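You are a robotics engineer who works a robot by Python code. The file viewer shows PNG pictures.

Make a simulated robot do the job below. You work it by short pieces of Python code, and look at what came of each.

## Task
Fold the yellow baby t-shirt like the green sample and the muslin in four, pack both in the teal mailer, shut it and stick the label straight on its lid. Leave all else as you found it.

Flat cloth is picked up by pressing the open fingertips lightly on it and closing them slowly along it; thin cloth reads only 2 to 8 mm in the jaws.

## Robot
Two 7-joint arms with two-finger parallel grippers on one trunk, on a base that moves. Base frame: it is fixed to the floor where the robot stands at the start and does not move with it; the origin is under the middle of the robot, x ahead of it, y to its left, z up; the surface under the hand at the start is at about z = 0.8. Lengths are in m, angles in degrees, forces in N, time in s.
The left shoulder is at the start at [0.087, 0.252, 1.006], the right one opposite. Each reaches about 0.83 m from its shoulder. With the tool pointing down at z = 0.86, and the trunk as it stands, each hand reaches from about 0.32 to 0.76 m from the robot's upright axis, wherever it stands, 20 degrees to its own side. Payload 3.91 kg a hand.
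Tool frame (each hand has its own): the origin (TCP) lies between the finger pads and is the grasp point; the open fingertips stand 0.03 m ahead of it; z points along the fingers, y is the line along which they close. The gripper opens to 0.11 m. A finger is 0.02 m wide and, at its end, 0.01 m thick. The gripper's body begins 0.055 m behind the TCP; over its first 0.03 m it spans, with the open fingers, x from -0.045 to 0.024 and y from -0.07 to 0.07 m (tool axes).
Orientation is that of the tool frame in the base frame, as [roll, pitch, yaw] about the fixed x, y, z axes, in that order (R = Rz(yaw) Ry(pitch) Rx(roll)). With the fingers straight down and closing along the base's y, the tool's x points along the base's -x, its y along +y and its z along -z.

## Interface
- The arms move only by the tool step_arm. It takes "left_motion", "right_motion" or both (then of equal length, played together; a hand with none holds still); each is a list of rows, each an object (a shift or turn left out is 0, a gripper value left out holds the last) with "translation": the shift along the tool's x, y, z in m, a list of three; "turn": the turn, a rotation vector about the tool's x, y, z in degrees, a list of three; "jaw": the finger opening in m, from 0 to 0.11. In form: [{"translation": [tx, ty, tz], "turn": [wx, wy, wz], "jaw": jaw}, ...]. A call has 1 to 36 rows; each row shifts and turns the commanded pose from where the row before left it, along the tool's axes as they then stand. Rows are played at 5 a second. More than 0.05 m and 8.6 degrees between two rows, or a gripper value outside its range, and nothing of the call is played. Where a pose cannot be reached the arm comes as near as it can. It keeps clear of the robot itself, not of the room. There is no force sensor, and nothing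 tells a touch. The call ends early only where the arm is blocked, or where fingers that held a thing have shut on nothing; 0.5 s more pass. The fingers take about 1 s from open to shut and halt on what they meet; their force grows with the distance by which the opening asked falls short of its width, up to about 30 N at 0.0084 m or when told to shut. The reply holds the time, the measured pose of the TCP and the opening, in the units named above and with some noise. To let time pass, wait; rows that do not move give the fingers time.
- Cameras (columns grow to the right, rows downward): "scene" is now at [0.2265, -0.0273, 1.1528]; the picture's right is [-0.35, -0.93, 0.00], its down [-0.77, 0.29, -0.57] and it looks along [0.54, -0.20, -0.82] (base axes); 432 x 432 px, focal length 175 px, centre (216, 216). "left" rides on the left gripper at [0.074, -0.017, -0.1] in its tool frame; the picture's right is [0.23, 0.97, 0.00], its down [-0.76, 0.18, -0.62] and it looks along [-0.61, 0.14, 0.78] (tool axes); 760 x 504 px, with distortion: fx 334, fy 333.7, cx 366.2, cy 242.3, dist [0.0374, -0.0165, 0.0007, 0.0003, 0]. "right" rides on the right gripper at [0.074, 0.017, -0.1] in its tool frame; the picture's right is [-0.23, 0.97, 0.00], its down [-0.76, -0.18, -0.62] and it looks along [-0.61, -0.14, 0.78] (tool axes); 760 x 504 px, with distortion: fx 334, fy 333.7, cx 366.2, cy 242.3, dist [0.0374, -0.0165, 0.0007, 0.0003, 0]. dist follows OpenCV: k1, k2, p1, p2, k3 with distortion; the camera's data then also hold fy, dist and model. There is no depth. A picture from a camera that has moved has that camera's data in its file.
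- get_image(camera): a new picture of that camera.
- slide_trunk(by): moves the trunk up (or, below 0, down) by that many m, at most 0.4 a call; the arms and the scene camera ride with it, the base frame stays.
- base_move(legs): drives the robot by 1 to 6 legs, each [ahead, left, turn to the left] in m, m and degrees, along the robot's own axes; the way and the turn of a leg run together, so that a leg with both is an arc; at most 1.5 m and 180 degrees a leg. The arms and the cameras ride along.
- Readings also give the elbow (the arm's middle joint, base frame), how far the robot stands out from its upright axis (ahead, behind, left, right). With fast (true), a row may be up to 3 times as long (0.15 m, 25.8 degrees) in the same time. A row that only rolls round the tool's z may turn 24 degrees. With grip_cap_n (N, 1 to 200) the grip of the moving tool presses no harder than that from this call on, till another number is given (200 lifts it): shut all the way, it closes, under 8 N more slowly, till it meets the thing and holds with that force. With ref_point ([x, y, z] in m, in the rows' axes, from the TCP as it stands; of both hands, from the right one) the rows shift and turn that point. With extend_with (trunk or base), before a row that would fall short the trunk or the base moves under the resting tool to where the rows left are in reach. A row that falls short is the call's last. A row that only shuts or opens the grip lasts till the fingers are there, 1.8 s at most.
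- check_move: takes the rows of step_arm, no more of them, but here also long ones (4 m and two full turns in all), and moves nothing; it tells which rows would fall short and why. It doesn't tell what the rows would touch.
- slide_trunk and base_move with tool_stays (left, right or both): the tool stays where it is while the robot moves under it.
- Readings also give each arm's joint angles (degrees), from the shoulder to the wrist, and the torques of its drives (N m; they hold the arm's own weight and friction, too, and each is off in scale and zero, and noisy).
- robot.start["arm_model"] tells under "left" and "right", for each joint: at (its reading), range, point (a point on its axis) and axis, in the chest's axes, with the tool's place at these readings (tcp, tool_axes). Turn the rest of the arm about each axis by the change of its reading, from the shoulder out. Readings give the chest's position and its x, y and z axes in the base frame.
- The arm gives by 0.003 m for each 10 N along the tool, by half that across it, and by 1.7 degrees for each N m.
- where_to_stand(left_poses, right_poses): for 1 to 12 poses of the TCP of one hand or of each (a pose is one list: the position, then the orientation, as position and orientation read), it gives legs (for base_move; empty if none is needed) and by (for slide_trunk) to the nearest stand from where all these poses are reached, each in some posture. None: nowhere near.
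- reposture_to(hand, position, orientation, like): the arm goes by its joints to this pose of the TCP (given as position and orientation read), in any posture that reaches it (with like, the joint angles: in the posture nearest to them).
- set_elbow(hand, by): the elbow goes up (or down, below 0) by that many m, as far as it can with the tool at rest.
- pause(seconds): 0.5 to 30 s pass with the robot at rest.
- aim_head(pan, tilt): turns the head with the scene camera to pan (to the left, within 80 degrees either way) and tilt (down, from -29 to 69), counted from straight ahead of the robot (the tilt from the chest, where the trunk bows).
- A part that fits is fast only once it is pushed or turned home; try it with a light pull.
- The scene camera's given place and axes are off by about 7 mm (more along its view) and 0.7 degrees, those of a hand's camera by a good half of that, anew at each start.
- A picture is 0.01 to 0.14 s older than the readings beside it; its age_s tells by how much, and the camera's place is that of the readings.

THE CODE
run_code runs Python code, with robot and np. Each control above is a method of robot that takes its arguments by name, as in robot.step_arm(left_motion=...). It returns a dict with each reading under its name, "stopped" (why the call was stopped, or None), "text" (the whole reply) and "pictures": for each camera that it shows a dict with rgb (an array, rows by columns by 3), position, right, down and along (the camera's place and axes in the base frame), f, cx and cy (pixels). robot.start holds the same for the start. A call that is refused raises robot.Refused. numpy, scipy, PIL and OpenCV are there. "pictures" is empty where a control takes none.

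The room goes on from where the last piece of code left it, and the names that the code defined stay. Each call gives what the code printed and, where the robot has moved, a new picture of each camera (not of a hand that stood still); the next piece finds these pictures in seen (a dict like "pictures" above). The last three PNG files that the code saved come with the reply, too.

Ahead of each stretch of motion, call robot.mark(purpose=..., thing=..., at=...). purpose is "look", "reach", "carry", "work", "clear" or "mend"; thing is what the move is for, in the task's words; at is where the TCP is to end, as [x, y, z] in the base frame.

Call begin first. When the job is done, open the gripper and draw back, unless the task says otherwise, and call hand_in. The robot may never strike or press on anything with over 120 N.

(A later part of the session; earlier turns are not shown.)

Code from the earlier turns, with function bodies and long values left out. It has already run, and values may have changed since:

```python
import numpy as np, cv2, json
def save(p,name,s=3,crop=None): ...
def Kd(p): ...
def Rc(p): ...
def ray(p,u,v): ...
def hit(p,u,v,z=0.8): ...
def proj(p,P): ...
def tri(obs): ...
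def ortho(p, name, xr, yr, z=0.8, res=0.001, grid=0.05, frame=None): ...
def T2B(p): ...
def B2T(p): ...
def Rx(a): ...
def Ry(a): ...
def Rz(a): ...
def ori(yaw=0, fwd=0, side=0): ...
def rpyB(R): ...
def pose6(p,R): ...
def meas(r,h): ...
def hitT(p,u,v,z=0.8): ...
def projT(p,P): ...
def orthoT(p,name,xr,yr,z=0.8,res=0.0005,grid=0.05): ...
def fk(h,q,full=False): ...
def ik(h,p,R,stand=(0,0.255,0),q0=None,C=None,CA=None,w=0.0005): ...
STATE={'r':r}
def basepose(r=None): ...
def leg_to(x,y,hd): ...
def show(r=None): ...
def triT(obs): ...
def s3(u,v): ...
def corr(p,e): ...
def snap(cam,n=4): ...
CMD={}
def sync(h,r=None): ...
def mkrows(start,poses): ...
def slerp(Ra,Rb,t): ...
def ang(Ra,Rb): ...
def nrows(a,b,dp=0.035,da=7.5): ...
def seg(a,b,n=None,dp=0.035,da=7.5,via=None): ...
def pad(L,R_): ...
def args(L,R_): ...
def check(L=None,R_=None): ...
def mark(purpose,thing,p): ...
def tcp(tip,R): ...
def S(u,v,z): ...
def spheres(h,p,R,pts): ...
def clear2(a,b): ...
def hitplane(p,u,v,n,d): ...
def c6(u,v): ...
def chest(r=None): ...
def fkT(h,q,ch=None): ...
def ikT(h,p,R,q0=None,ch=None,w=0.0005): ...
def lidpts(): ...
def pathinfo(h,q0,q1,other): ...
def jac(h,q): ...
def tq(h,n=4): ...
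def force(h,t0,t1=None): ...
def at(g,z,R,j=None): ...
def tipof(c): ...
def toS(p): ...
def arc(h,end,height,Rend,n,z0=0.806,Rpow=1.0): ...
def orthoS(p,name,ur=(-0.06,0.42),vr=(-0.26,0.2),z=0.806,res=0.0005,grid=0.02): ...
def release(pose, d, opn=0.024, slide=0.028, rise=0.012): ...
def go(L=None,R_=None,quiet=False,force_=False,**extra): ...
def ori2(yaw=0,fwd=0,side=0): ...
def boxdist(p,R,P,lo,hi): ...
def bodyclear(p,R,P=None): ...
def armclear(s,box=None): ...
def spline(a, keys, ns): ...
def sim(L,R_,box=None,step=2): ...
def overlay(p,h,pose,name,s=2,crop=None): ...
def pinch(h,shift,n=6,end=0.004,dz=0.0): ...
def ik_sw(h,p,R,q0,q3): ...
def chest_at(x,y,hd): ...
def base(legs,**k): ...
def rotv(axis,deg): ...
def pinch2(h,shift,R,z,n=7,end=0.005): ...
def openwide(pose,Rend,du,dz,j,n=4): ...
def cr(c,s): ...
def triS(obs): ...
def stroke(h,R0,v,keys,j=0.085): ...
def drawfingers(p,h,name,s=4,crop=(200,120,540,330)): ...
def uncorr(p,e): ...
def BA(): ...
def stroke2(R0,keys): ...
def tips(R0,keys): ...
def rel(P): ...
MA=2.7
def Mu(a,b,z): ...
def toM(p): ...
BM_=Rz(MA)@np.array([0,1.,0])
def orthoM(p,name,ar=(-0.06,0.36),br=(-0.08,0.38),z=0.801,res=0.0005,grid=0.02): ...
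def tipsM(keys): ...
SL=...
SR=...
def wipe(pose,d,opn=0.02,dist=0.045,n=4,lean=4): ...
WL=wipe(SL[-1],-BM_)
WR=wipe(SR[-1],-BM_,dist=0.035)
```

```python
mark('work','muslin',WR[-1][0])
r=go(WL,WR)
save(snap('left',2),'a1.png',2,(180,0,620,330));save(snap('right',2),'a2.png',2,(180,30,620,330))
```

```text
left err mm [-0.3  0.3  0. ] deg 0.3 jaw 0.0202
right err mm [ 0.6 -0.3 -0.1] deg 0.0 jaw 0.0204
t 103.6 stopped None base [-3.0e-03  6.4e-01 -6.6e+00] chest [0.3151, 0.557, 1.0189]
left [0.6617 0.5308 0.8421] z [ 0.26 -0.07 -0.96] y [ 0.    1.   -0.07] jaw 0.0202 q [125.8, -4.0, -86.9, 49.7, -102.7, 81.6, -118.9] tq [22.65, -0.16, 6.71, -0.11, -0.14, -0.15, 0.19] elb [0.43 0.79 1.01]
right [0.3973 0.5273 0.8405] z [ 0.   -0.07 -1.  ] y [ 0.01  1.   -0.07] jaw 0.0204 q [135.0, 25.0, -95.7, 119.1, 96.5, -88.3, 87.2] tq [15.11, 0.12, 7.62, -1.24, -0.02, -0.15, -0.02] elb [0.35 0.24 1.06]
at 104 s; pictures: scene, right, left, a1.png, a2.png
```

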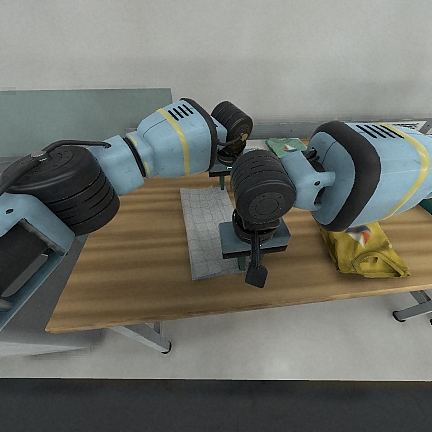

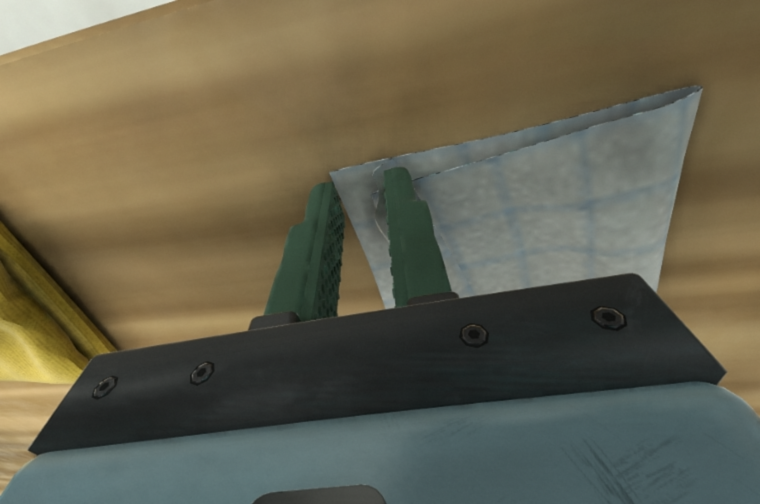

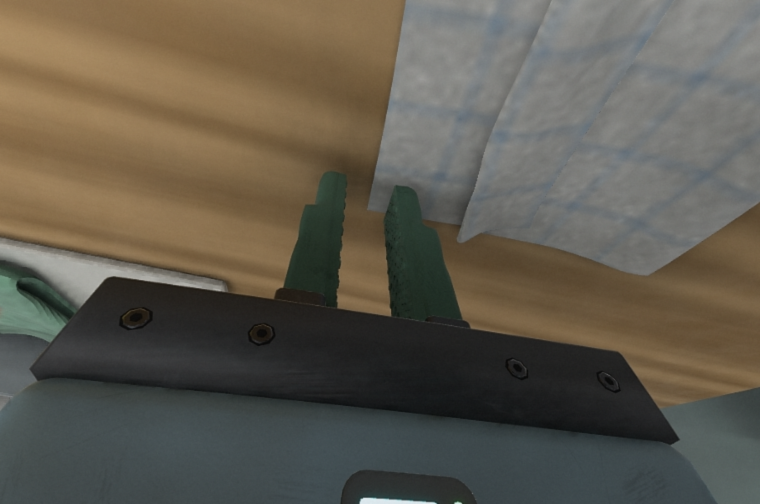

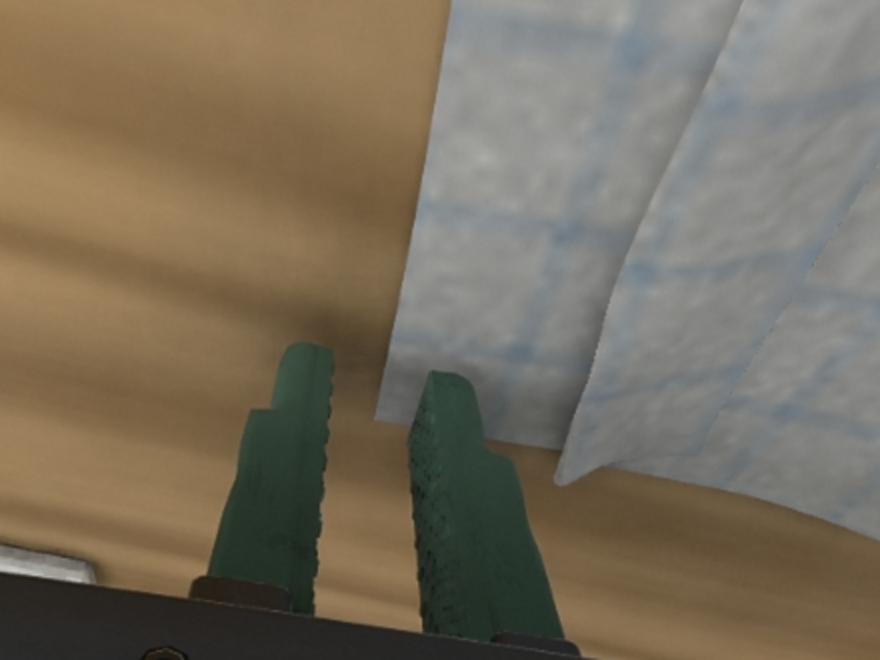

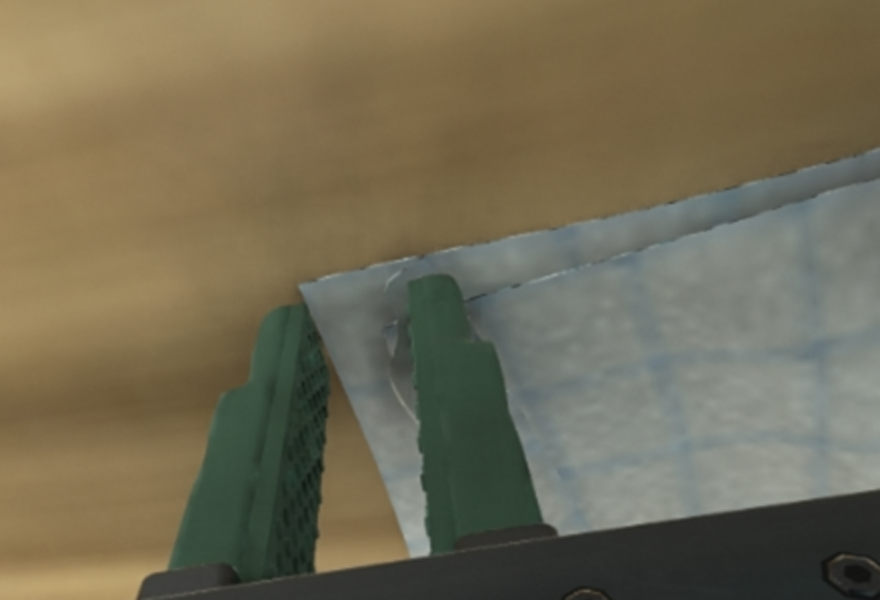

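```python
NL_=snap('left',3);NR_=snap('right',3);NS=snap('scene',5)
orthoM(NR_,'o1.png',(-0.04,0.16),(-0.06,0.2),z=0.805,res=0.0003);orthoM(NL_,'o2.png',(0.14,0.36),(-0.06,0.2),z=0.805,res=0.0003);orthoM(NS,'o3.png',(-0.04,0.36),(-0.06,0.22),z=0.802,res=0.0005)
for h in CMD: print(toM(tipof(CMD[h])))
```

```text
[ 0.28947664 -0.00596197  0.81319661]
[0.01647664 0.00403803 0.81069661]
at 104 s; pictures: o1.png, o2.png, o3.png
```

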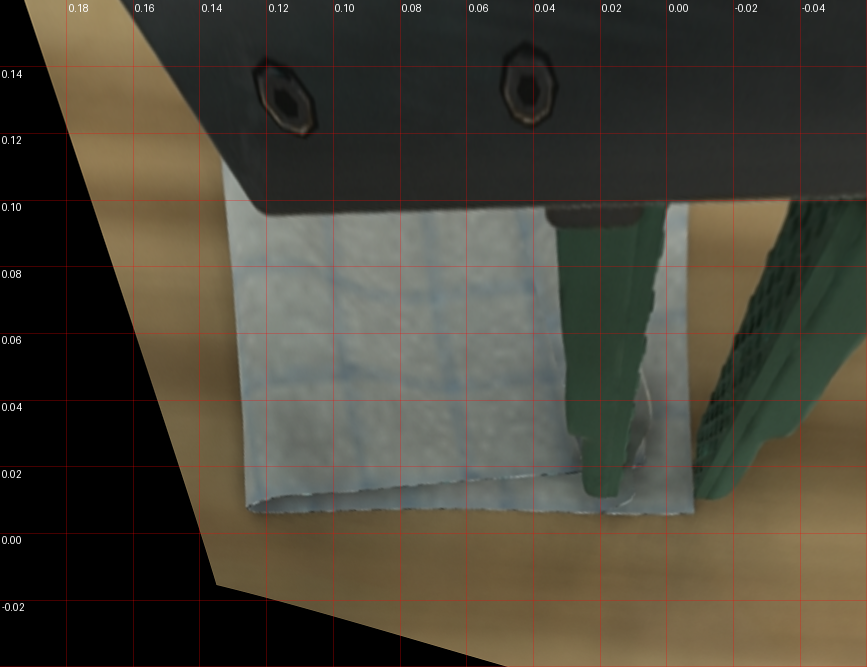

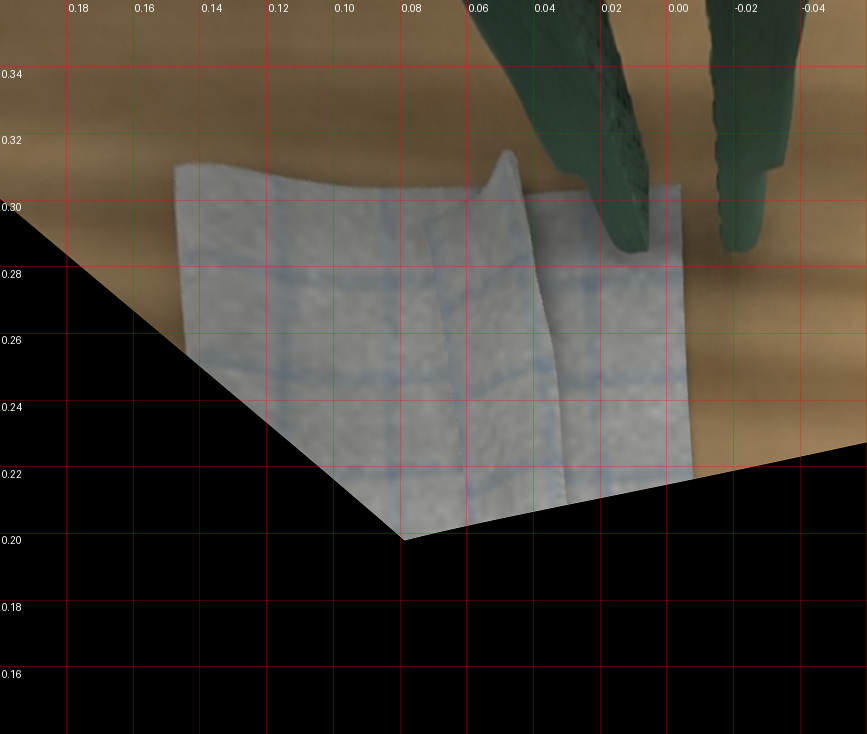

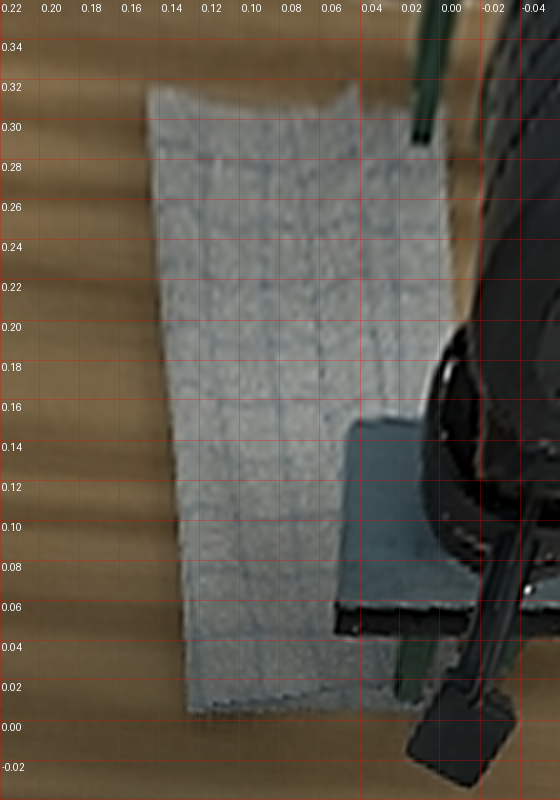

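```python
JC=0.034
RlC=ori2(MA+3,8,-3);RrC=ori2(MA+3,0,-3)
gL=Mu(0.290,0.133,0.8);gR=Mu(0.024,0.114,0.8)
def up(h,dz,j=None): return (CMD[h][0]+[0,0,dz],CMD[h][1],j)
PL=spline(CMD['left'],[up('left',0.012),at(Mu(0.29,0.06,0),0.84,ori2(MA,12,-3),JC),at(gL,0.826,RlC,JC)],[1,3,3])
PR=spline(CMD['right'],[up('right',0.012),at(Mu(0.02,0.06,0),0.84,ori2(MA,0,-3),JC),at(gR,0.825,RrC,JC)],[1,3,3])
print(RrC[:,1])
mark('mend','muslin',at(gR,0.805,RrC)[0])
r=go(PL,PR)
T0={h:np.array(STATE['r'][h+'_joint torques']) for h in ('left','right')}
ML=snap('left',2);MR=snap('right',2)
overlay(ML,'left',at(gL,0.807,RlC,JC),'o1.png',crop=(150,30,600,330))
overlay(MR,'right',at(gR,0.806,RrC,JC),'o2.png',crop=(150,30,600,330))
```

```text
[-0.09918364  0.99369188 -0.05233596]
left err mm [-0.5 -0.4 -0.1] deg 0.3 jaw 0.0343
right err mm [-0.  -0.1  0. ] deg 0.2 jaw 0.0336
t 105.4 stopped None base [-3.0e-03  6.4e-01 -6.6e+00] chest [0.3155, 0.5565, 1.0152]
left [0.6591 0.6679 0.8556] z [ 0.15 -0.04 -0.99] y [-0.09  0.99 -0.06] jaw 0.0343 q [126.6, 17.6, -84.4, 69.2, -97.0, 89.4, -116.5] tq [21.88, -0.29, 8.24, -0.42, 0.01, 0.1, 0.21] elb [0.44 0.92 1.01]
right [0.3989 0.6371 0.855 ] z [ 0.   -0.05 -1.  ] y [-0.1   0.99 -0.05] jaw 0.0336 q [136.0, 6.4, -92.7, 105.8, 99.5, -88.8, 86.5] tq [15.44, 1.76, 8.19, -1.02, -0.11, 0.03, 0.02] elb [0.38 0.34 1.06]
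at 105 s; pictures: scene, right, left, o1.png, o2.png
```

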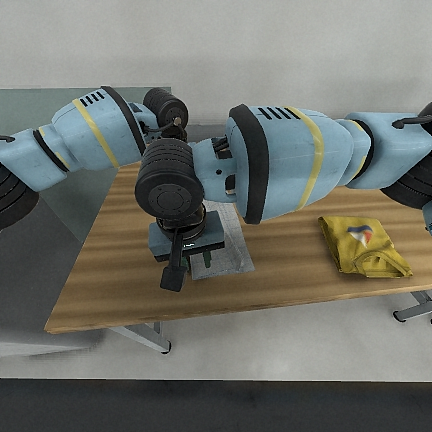

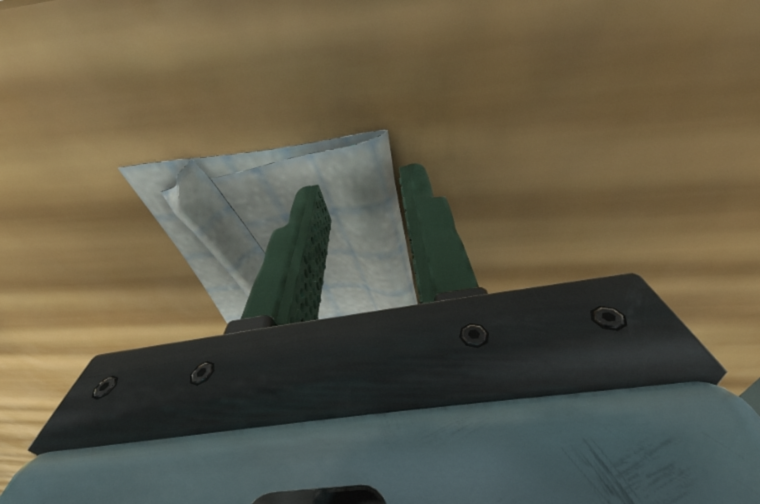

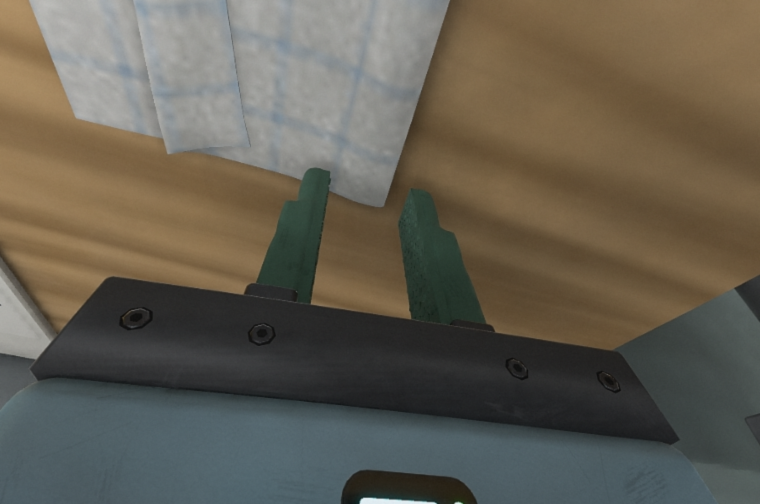

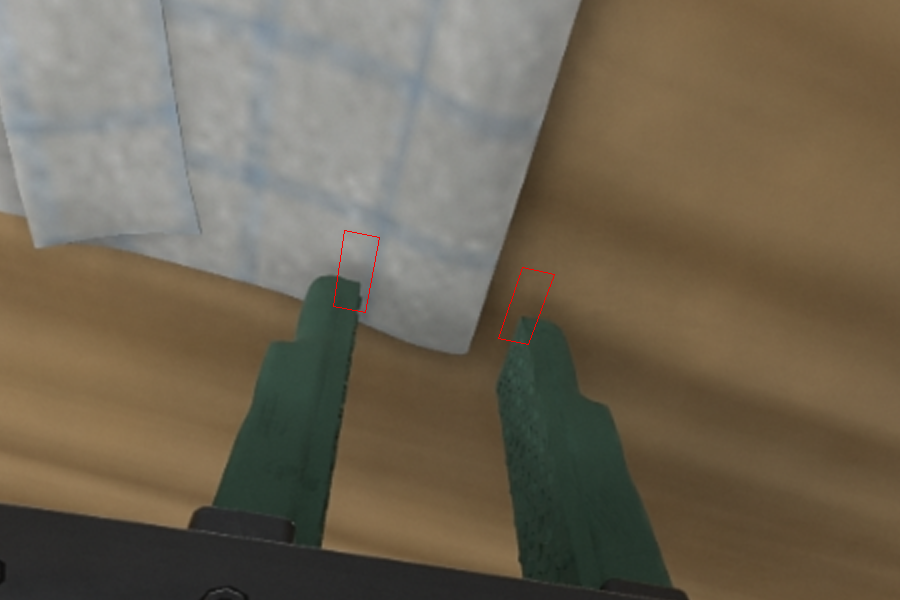

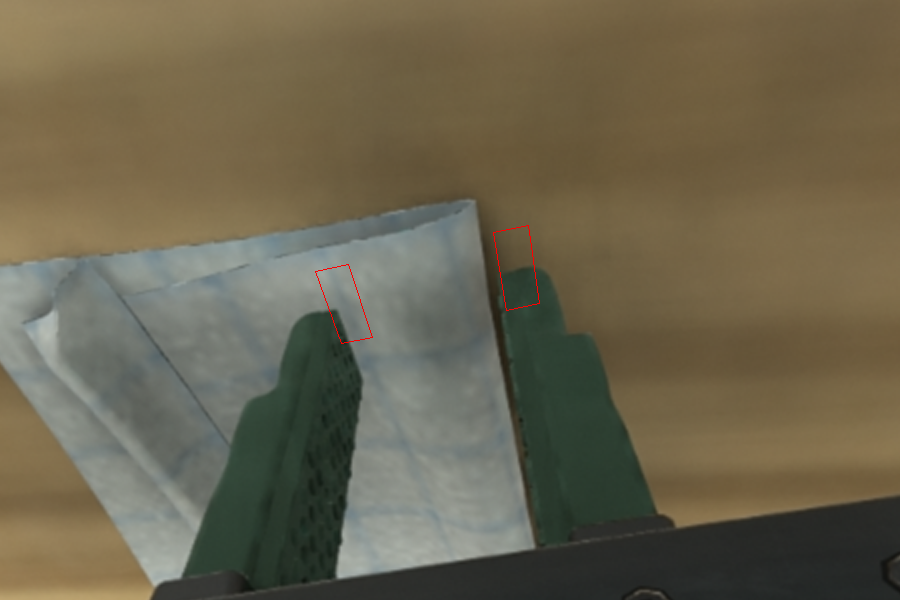

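```python
gL=Mu(0.289,0.128,0.8);gR=Mu(0.023,0.113,0.8)
r=go([at(gL,0.813,RlC),at(gL,0.807,RlC),at(gL,0.803,RlC)],[at(gR,0.812,RrC),at(gR,0.806,RrC),at(gR,0.802,RrC)],quiet=True)
F={h:force(h,T0[h]) for h in T0};E={h:(meas(r,h)[0]-CMD[h][0])[2] for h in T0};print(F,E)
yl=Rz(3)@BM_
if all(0.0010<e<0.007 for e in E.values()):
    r=go(pinch('left',-yl,n=7,end=0.003,dz=E['left']-0.0035),pinch('right',yl,n=7,end=0.003,dz=E['right']-0.003))
    for h in CMD: print(toM(tipof(meas(r,h))))
save(snap('left',2),'a1.png',3,(200,60,560,300));save(snap('right',2),'a2.png',3,(160,60,520,300))
```

```text
left err mm [-0.1  0.5  3.4] deg 0.3 jaw 0.0343
right err mm [0.  0.5 2.8] deg 0.2 jaw 0.0334
{'left': np.float64(6.4), 'right': np.float64(6.1)} {'left': np.float64(0.003432671776908758), 'right': np.float64(0.002841113957362751)}
left err mm [-0.2  0.2  4. ] deg 0.1 jaw 0.0082
right err mm [-0.  -0.5  2.9] deg 0.2 jaw 0.0036
t 113.0 stopped None base [-3.0e-03  6.4e-01 -6.6e+00] chest [0.3141, 0.5575, 1.0199]
left [0.6601 0.6481 0.8366] z [ 0.14 -0.04 -0.99] y [-0.1   0.99 -0.05] jaw 0.0082 q [124.5, 14.1, -85.4, 65.6, -98.3, 87.4, -116.4] tq [19.18, -0.84, 6.5, -0.4, -0.01, -0.3, 0.15] elb [0.45 0.9  1.01]
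right [0.3964 0.6512 0.8347] z [ 0.01 -0.06 -1.  ] y [-0.1   0.99 -0.06] jaw 0.0036 q [134.0, 3.7, -95.3, 104.2, 97.2, -86.6, 87.5] tq [13.03, 0.2, 6.26, -0.4, 0.22, 0.44, -0.01] elb [0.38 0.36 1.06]
[0.28957614 0.11268454 0.80693543]
[0.02213761 0.12791431 0.80474678]
at 113 s; pictures: scene, right, left, a1.png, a2.png
```

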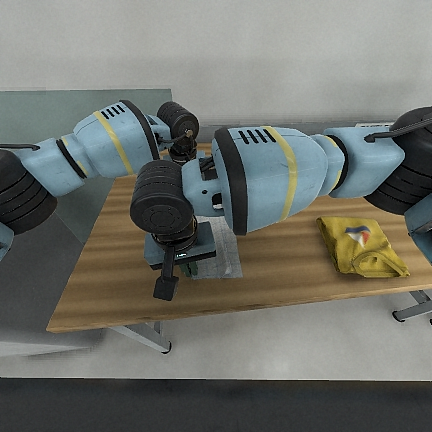

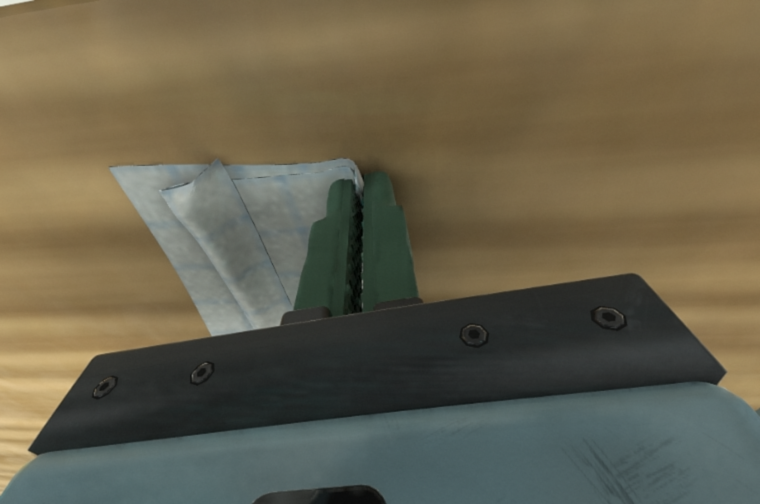

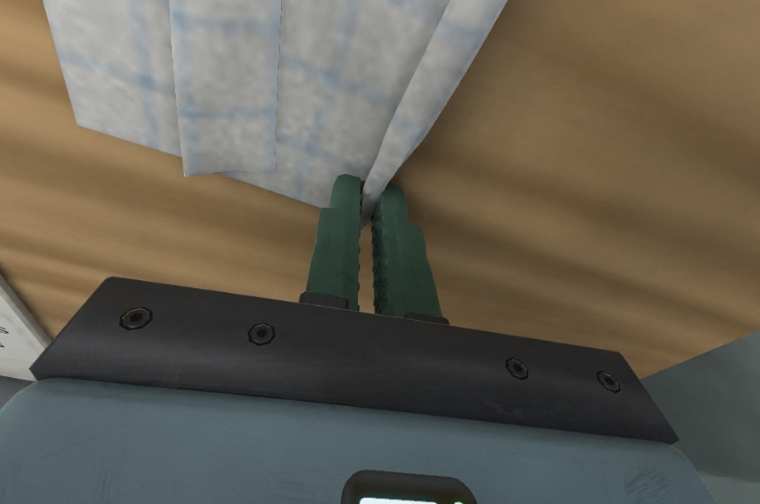

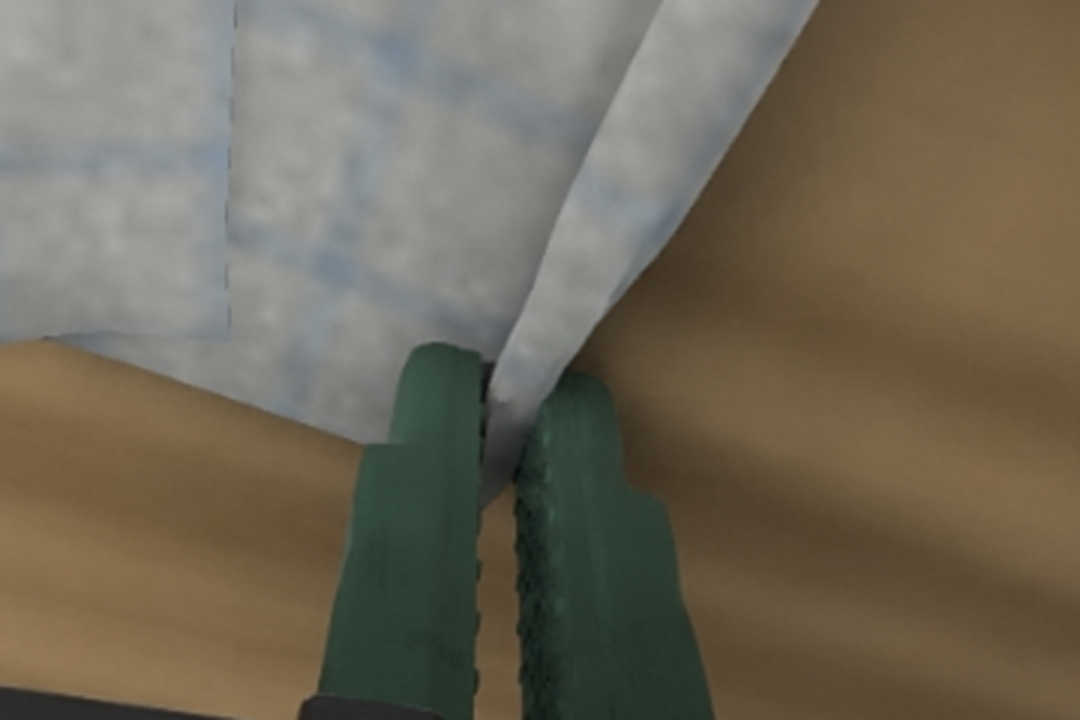

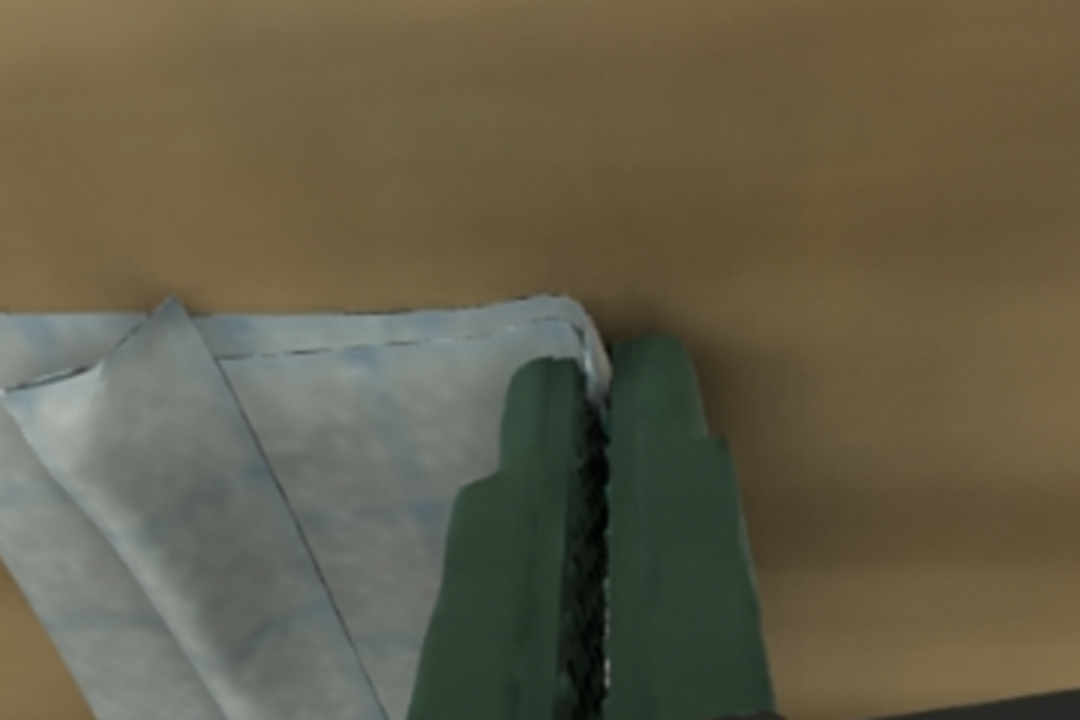

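```python
bs=[0.118,0.112,0.102,0.088,0.072,0.056,0.044,0.038];zs=[0.818,0.838,0.862,0.886,0.908,0.928,0.944,0.953]
SL=tipsM([(0.291,b-0.008+0.001*i,z,ori2(MA+3-0.4*i,8+1.2*i,-3)) for i,(b,z) in enumerate(zip(bs,zs))])
SR=tipsM([(0.021,b+0.006-0.0007*i,z,ori2(MA+3-0.4*i,-1.0*i,-3+2.0*i)) for i,(b,z) in enumerate(zip(bs,zs))])
sim(SL,SR,step=3)
mark('mend','muslin',SR[-1][0])
r=go(SL,SR)
save(snap('scene',3),'a1.png',5,(130,130,330,330))
```

```text
0  | l [ 125   13  -85   64  -98   88 -117] e0.000 body 0.555 arm 0.568(13) | r [135   5 -94 105  99 -87  87] e0.000 body 0.583 arm 0.328(21) | LR 0.087 (17, 15)
3  | l [ 132    9  -83   61  -97   92 -117] e0.000 body 0.525 arm 0.541(13) | r [138  14 -86 107 107 -90  83] e0.000 body 0.536 arm 0.295(21) | LR 0.078 (13, 7)
6  | l [ 137    1  -82   52  -97   94 -119] e0.000 body 0.484 arm 0.502(13) | r [140  24 -80 107 116 -94  77] e0.000 body 0.478 arm 0.273(21) | LR 0.065 (13, 9)
7  | l [ 138    0  -82   51  -98   93 -120] e0.000 body 0.479 arm 0.498(13) | r [139  25 -78 107 117 -94  76] e0.000 body 0.468 arm 0.270(21) | LR 0.06 (13, 9)
left err mm [-0.1 -0.6  0.6] deg 0.1 jaw 0.0022
right err mm [-0.1 -0.5  0.7] deg 0.3 jaw 0.0034
t 115.0 stopped None base [-3.0e-03  6.4e-01 -6.6e+00] chest [0.3151, 0.5567, 1.0178]
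left [0.6608 0.5718 0.9823] z [ 0.28 -0.04 -0.96] y [-0.05  1.   -0.05] jaw 0.0022 q [138.5, 0.1, -82.1, 51.3, -97.5, 93.7, -119.4] tq [22.25, 1.41, 6.69, -1.31, -0.37, -0.22, 0.16] elb [0.43 0.82 1.09]
right [0.4034 0.5548 0.9829] z [-0.13  0.18 -0.97] y [-0.05  0.98  0.19] jaw 0.0034 q [139.8, 25.5, -78.1, 107.2, 117.4, -93.9, 76.6] tq [16.12, -0.23, 7.7, -1.88, 0.52, 0.0, 0.04] elb [0.34 0.23 1.09]
at 115 s; pictures: scene, right, left, a1.png
```

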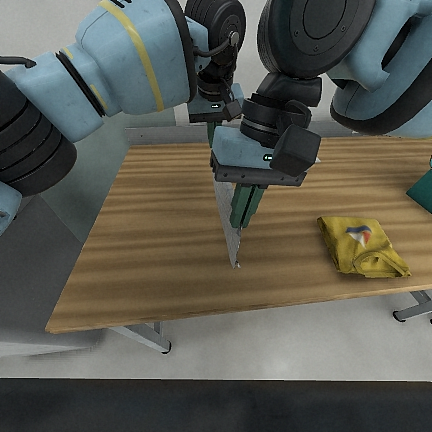

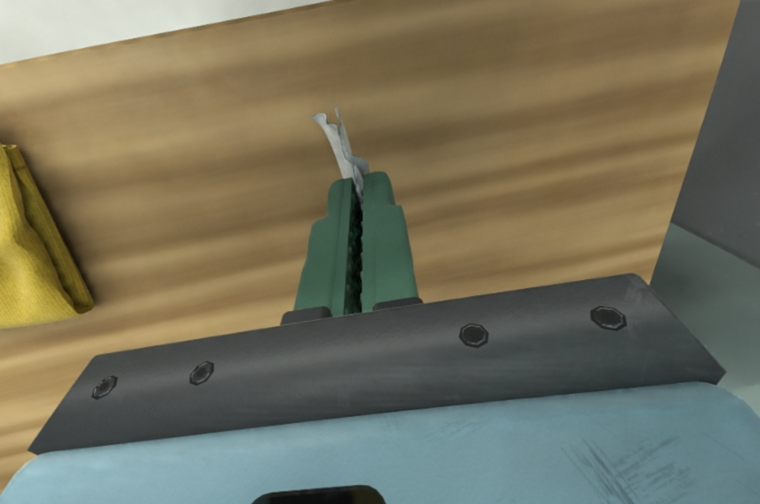

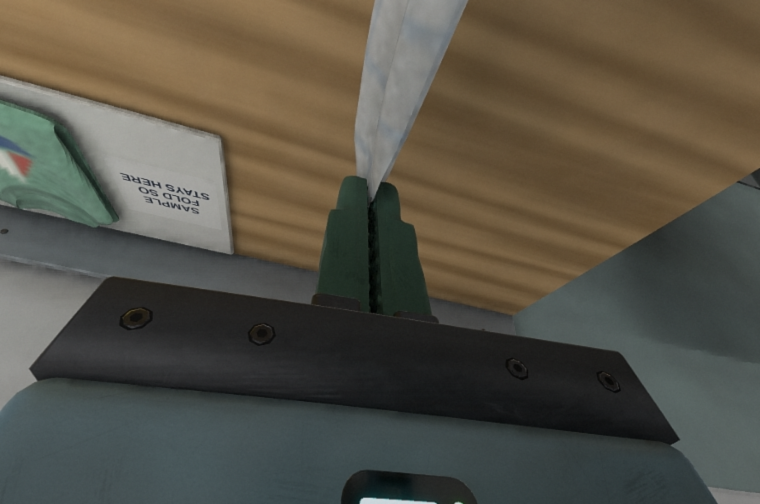

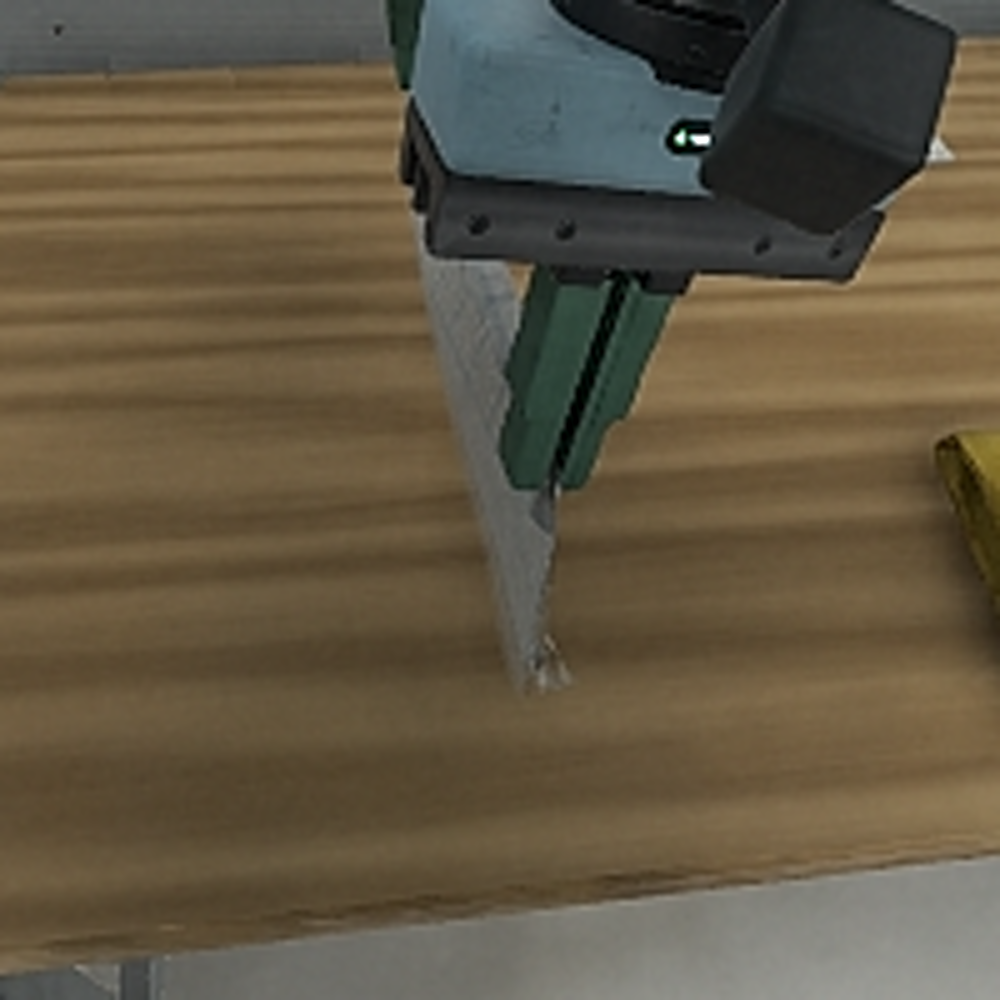

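```python
OL_=snap('left',4);OR_=snap('right',4);OS=snap('scene',6)
save(OL_,'a1.png',5,(320,0,500,220));save(OR_,'a2.png',10,(290,90,400,200));save(OS,'a3.png',10,(195,165,275,280))
```

```text
at 117 s; pictures: a1.png, a2.png, a3.png
```

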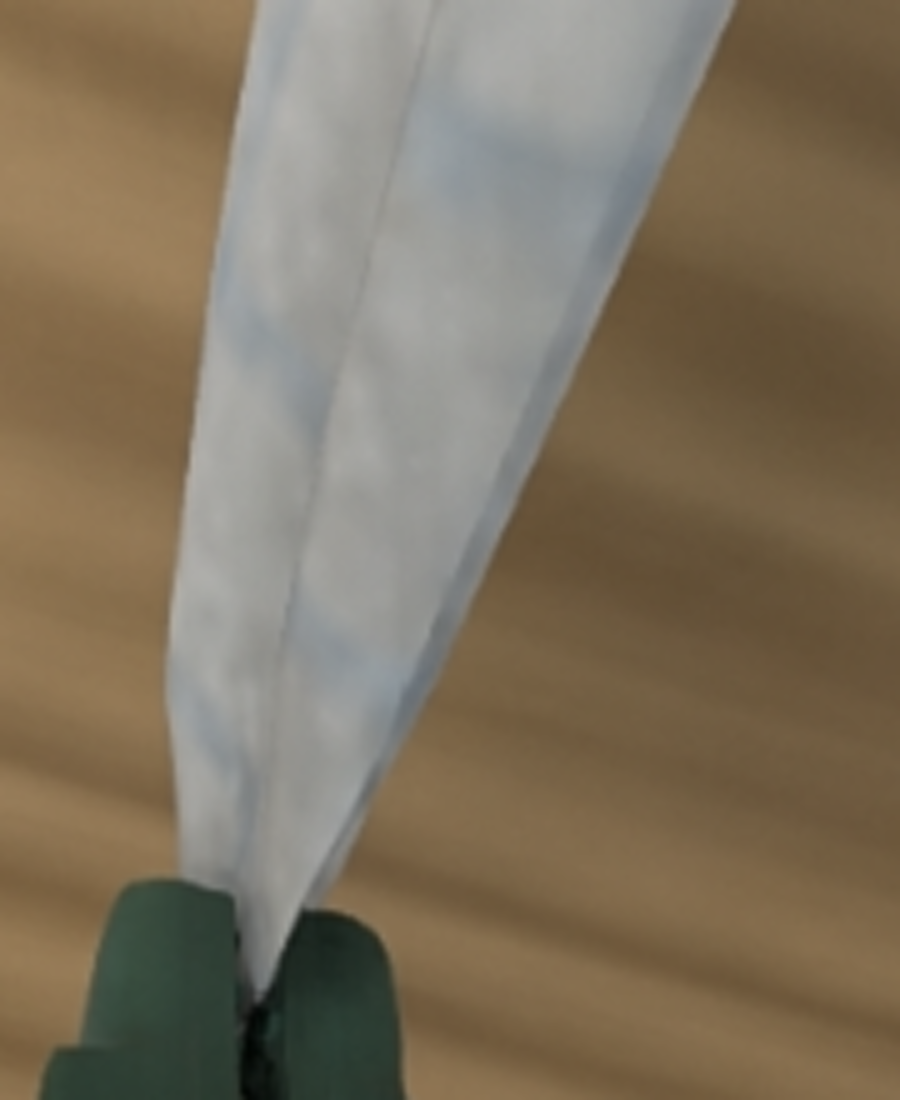

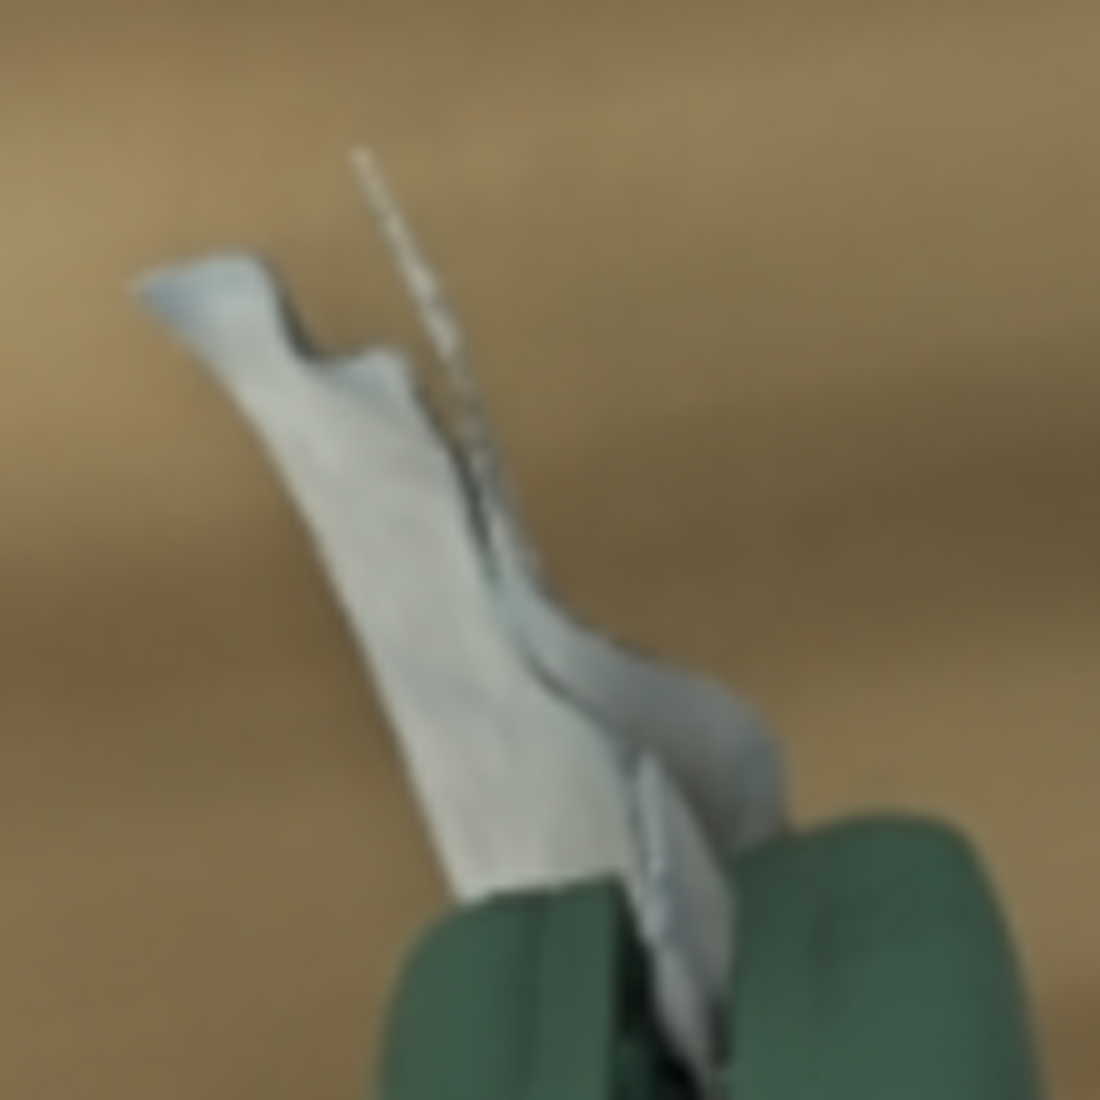

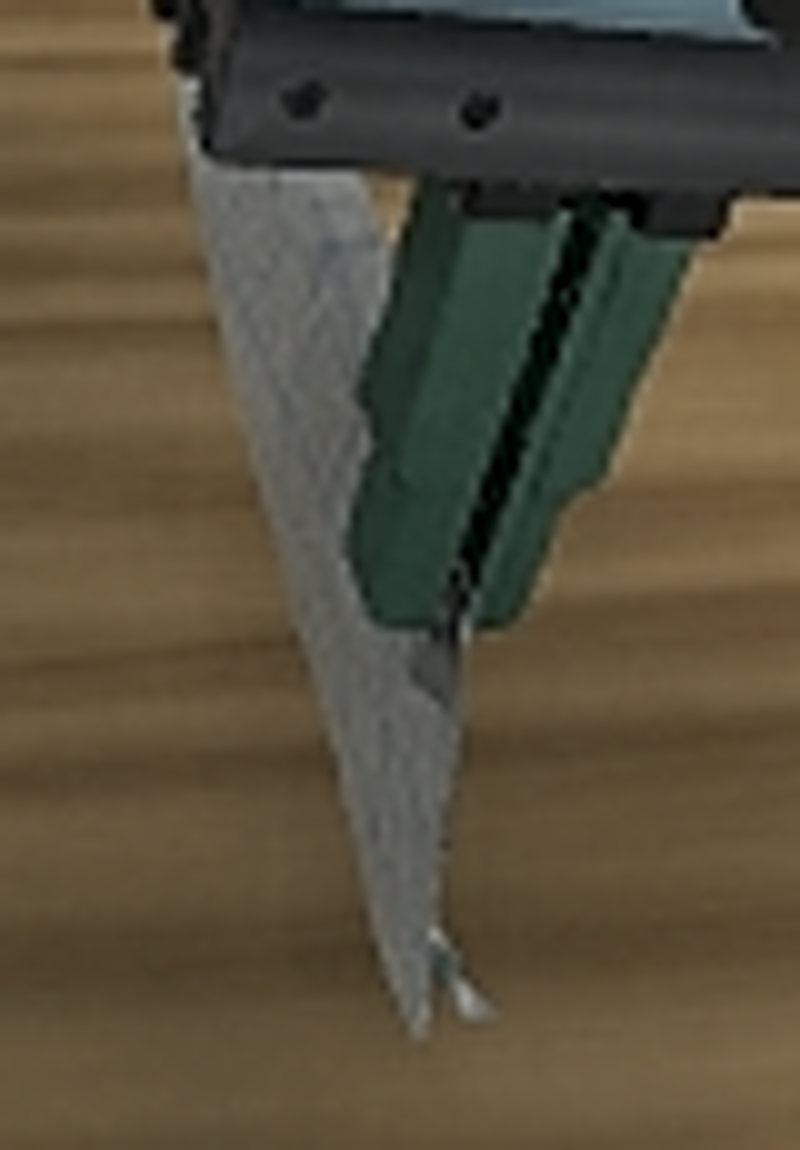

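```python
bs=[0.038,0.046,0.060,0.076,0.093,0.110,0.127,0.143,0.157,0.168];zs=[0.940,0.925,0.910,0.894,0.878,0.862,0.846,0.832,0.822,0.817]
n=len(bs)
SL=tipsM([(0.291,b,z,ori2(MA,16-1.0*i,-3-22*(i+1)/n)) for i,(b,z) in enumerate(zip(bs,zs))])
SR=tipsM([(0.021,b+0.002,z-0.003,ori2(MA,-7+0.7*i,11-22*(i+1)/n)) for i,(b,z) in enumerate(zip(bs,zs))])
RLs=release(SL[-1],BM_,opn=0.024,slide=0.022,rise=0.003);RRs=release(SR[-1],BM_,opn=0.024,slide=0.022,rise=0.003)
RRs[-1]=(RRs[-2][0]+[0,0,0.025],RRs[-1][1],None)
sim(SL+RLs,SR+RRs,step=3);check(SL+RLs,SR+RRs)
r=go(SL,SR)
save(snap('left',2),'a1.png',2,(60,0,560,330));save(snap('right',2),'a2.png',2,(40,30,540,330))
```

```text
0  | l [ 137    2  -82   55  -98   92 -118] e0.000 body 0.483 arm 0.504(13) | r [139  24 -80 108 116 -94  77] e0.000 body 0.472 arm 0.270(21) | LR 0.061 (13, 9)
3  | l [ 130   14  -80   68  -96   86 -116] e0.000 body 0.532 arm 0.557(13) | r [138  15 -86 107 109 -92  83] e0.000 body 0.522 arm 0.290(21) | LR 0.072 (13, 9)
6  | l [ 123   26  -78   77  -95   80 -118] e0.000 body 0.596 arm 0.624(13) | r [137   3 -92 101 104 -91  88] e0.000 body 0.586 arm 0.337(21) | LR 0.083 (13, 9)
9  | l [ 117   34  -75   80  -90   75 -125] e0.000 body 0.651 arm 0.683(13) | r [137  -9 -96  92 102 -93  90] e0.000 body 0.639 arm 0.396(21) | LR 0.094 (13, 9)
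12  | l [ 117   37  -74   81  -89   76 -126] e0.000 body 0.672 arm 0.704(13) | r [137 -12 -95  88 102 -94  90] e0.000 body 0.660 arm 0.416(21) | LR 0.095 (13, 9)
14  | l [ 119   39  -73   82  -87   79 -127] e0.000 body 0.688 arm 0.721(13) | r [139 -14 -93  85 104 -96  89] e0.000 body 0.668 arm 0.428(21) | LR 0.095 (13, 9)
CHECK: right hand would fall short: row 13 (row 13: the arm would meet the robot's body; short by 0.011 m and 0.0 degrees; the last pose is in reach with the trunk moved by 0.05 m; with extend_with the robot looks for a place from which the rows are in reach)
left err mm [-0.2 -0.4  0.4] deg 0.3 jaw 0.0022
right err mm [ 0.5  0.  -0.1] deg 0.2 jaw 0.0034
t 119.1 stopped None base [-3.0e-03  6.4e-01 -6.6e+00] chest [0.3154, 0.5568, 1.0165]
left [0.6588 0.7143 0.8444] z [ 0.14 -0.41 -0.9 ] y [-0.05  0.91 -0.42] jaw 0.0022 q [117.0, 33.7, -74.4, 80.3, -90.2, 75.1, -124.5] tq [21.32, -0.22, 8.9, 0.1, 0.06, -0.32, 0.22] elb [0.42 1.01 0.97]
right [0.3941 0.6973 0.8433] z [-0.01 -0.19 -0.98] y [-0.05  0.98 -0.19] jaw 0.0034 q [136.6, -8.7, -95.6, 91.8, 101.7, -93.5, 90.2] tq [15.13, 2.63, 8.17, -0.99, 0.05, -0.11, 0.03] elb [0.38 0.43 1.06]
at 119 s; pictures: scene, right, left, a1.png, a2.png
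```

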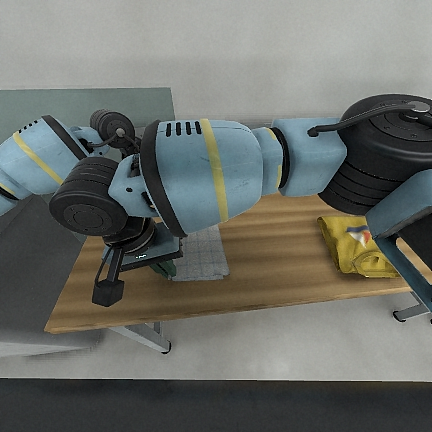

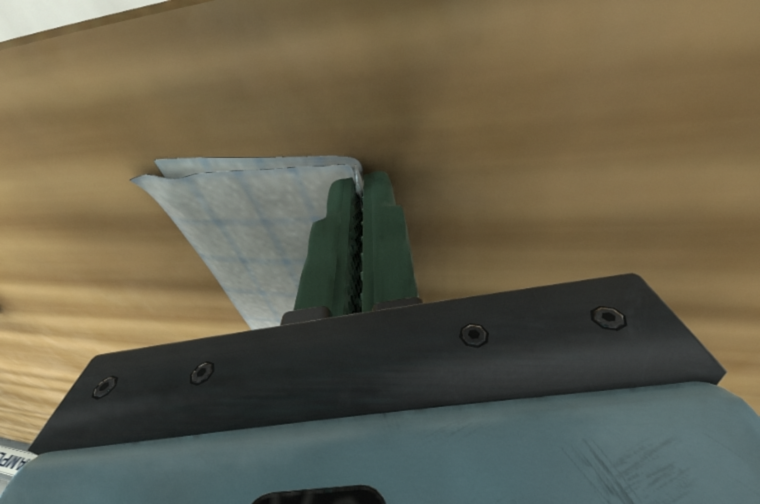

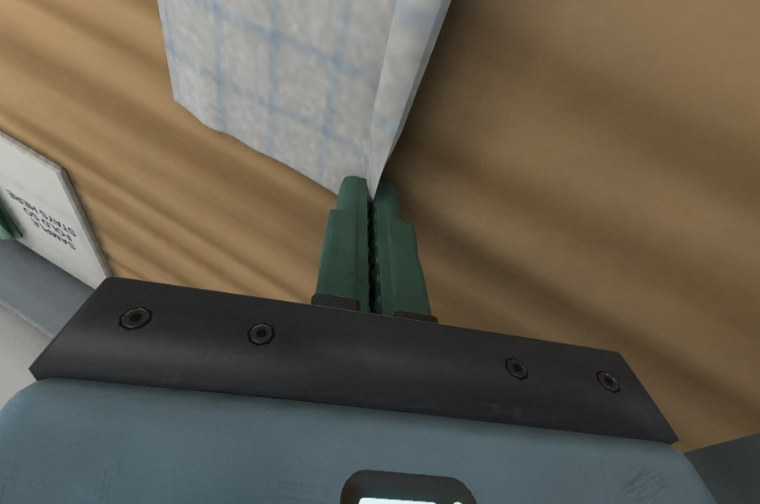

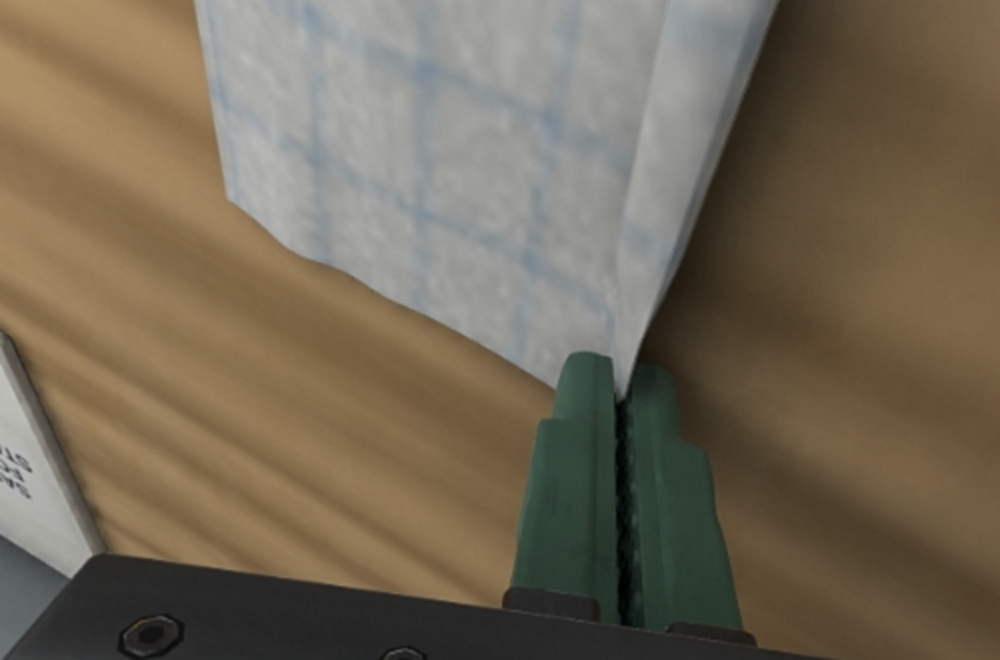

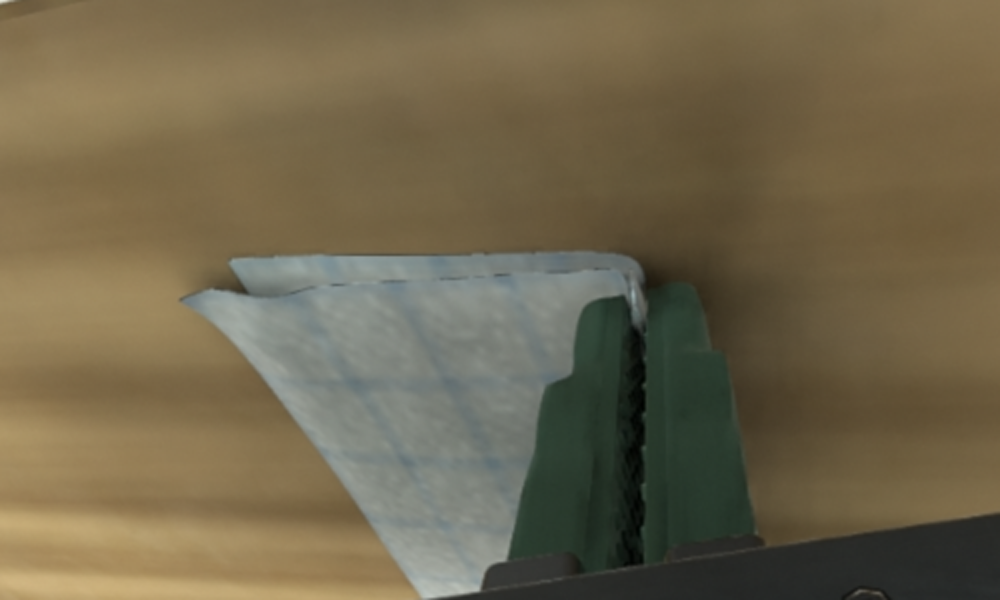

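```python
tr=toM(tipof(CMD['right']))
RRs=[]
for db,dz,sd,j in ((0.005,0.001,-8,0.014),(0.011,0.001,-4,0.027),(0.022,0.001,1,None),(0.034,0.003,5,None),(0.040,0.028,8,None)):
    R=ori2(MA,0,sd);RRs.append((tcp(Mu(tr[0],tr[1]+db,tr[2]+dz),R),R,j))
mark('clear','muslin',RRs[-1][0])
r=go(RLs,RRs)
QL=snap('left',2);QR=snap('right',2);QS=snap('scene',4)
orthoM(QR,'o1.png',(-0.04,0.2),(0.0,0.26),z=0.804,res=0.0004);orthoM(QL,'o2.png',(0.14,0.36),(0.0,0.26),z=0.804,res=0.0004)
```

```text
left err mm [0.8 0.4 0.3] deg 0.3 jaw 0.0283
right err mm [0.2 0.  0.5] deg 0.3 jaw 0.0274
t 120.7 stopped None base [-3.00e-03  6.39e-01 -6.60e+00] chest [0.3155, 0.557, 1.0167]
left [0.658  0.7543 0.8774] z [ 0.14 -0.41 -0.9 ] y [-0.05  0.91 -0.42] jaw 0.0283 q [119.1, 38.4, -72.2, 81.8, -87.4, 79.1, -127.1] tq [20.32, -0.63, 9.01, 0.2, 0.31, -0.25, 0.17] elb [0.41 1.04 0.98]
right [0.392  0.7273 0.8722] z [-0.01  0.14 -0.99] y [-0.04  0.99  0.14] jaw 0.0274 q [134.3, -2.7, -88.6, 97.6, 98.8, -82.1, 91.4] tq [15.01, 2.25, 8.26, -0.98, -0.12, 0.18, 0.02] elb [0.39 0.39 1.06]
at 121 s; pictures: scene, right, left, o1.png, o2.png
```

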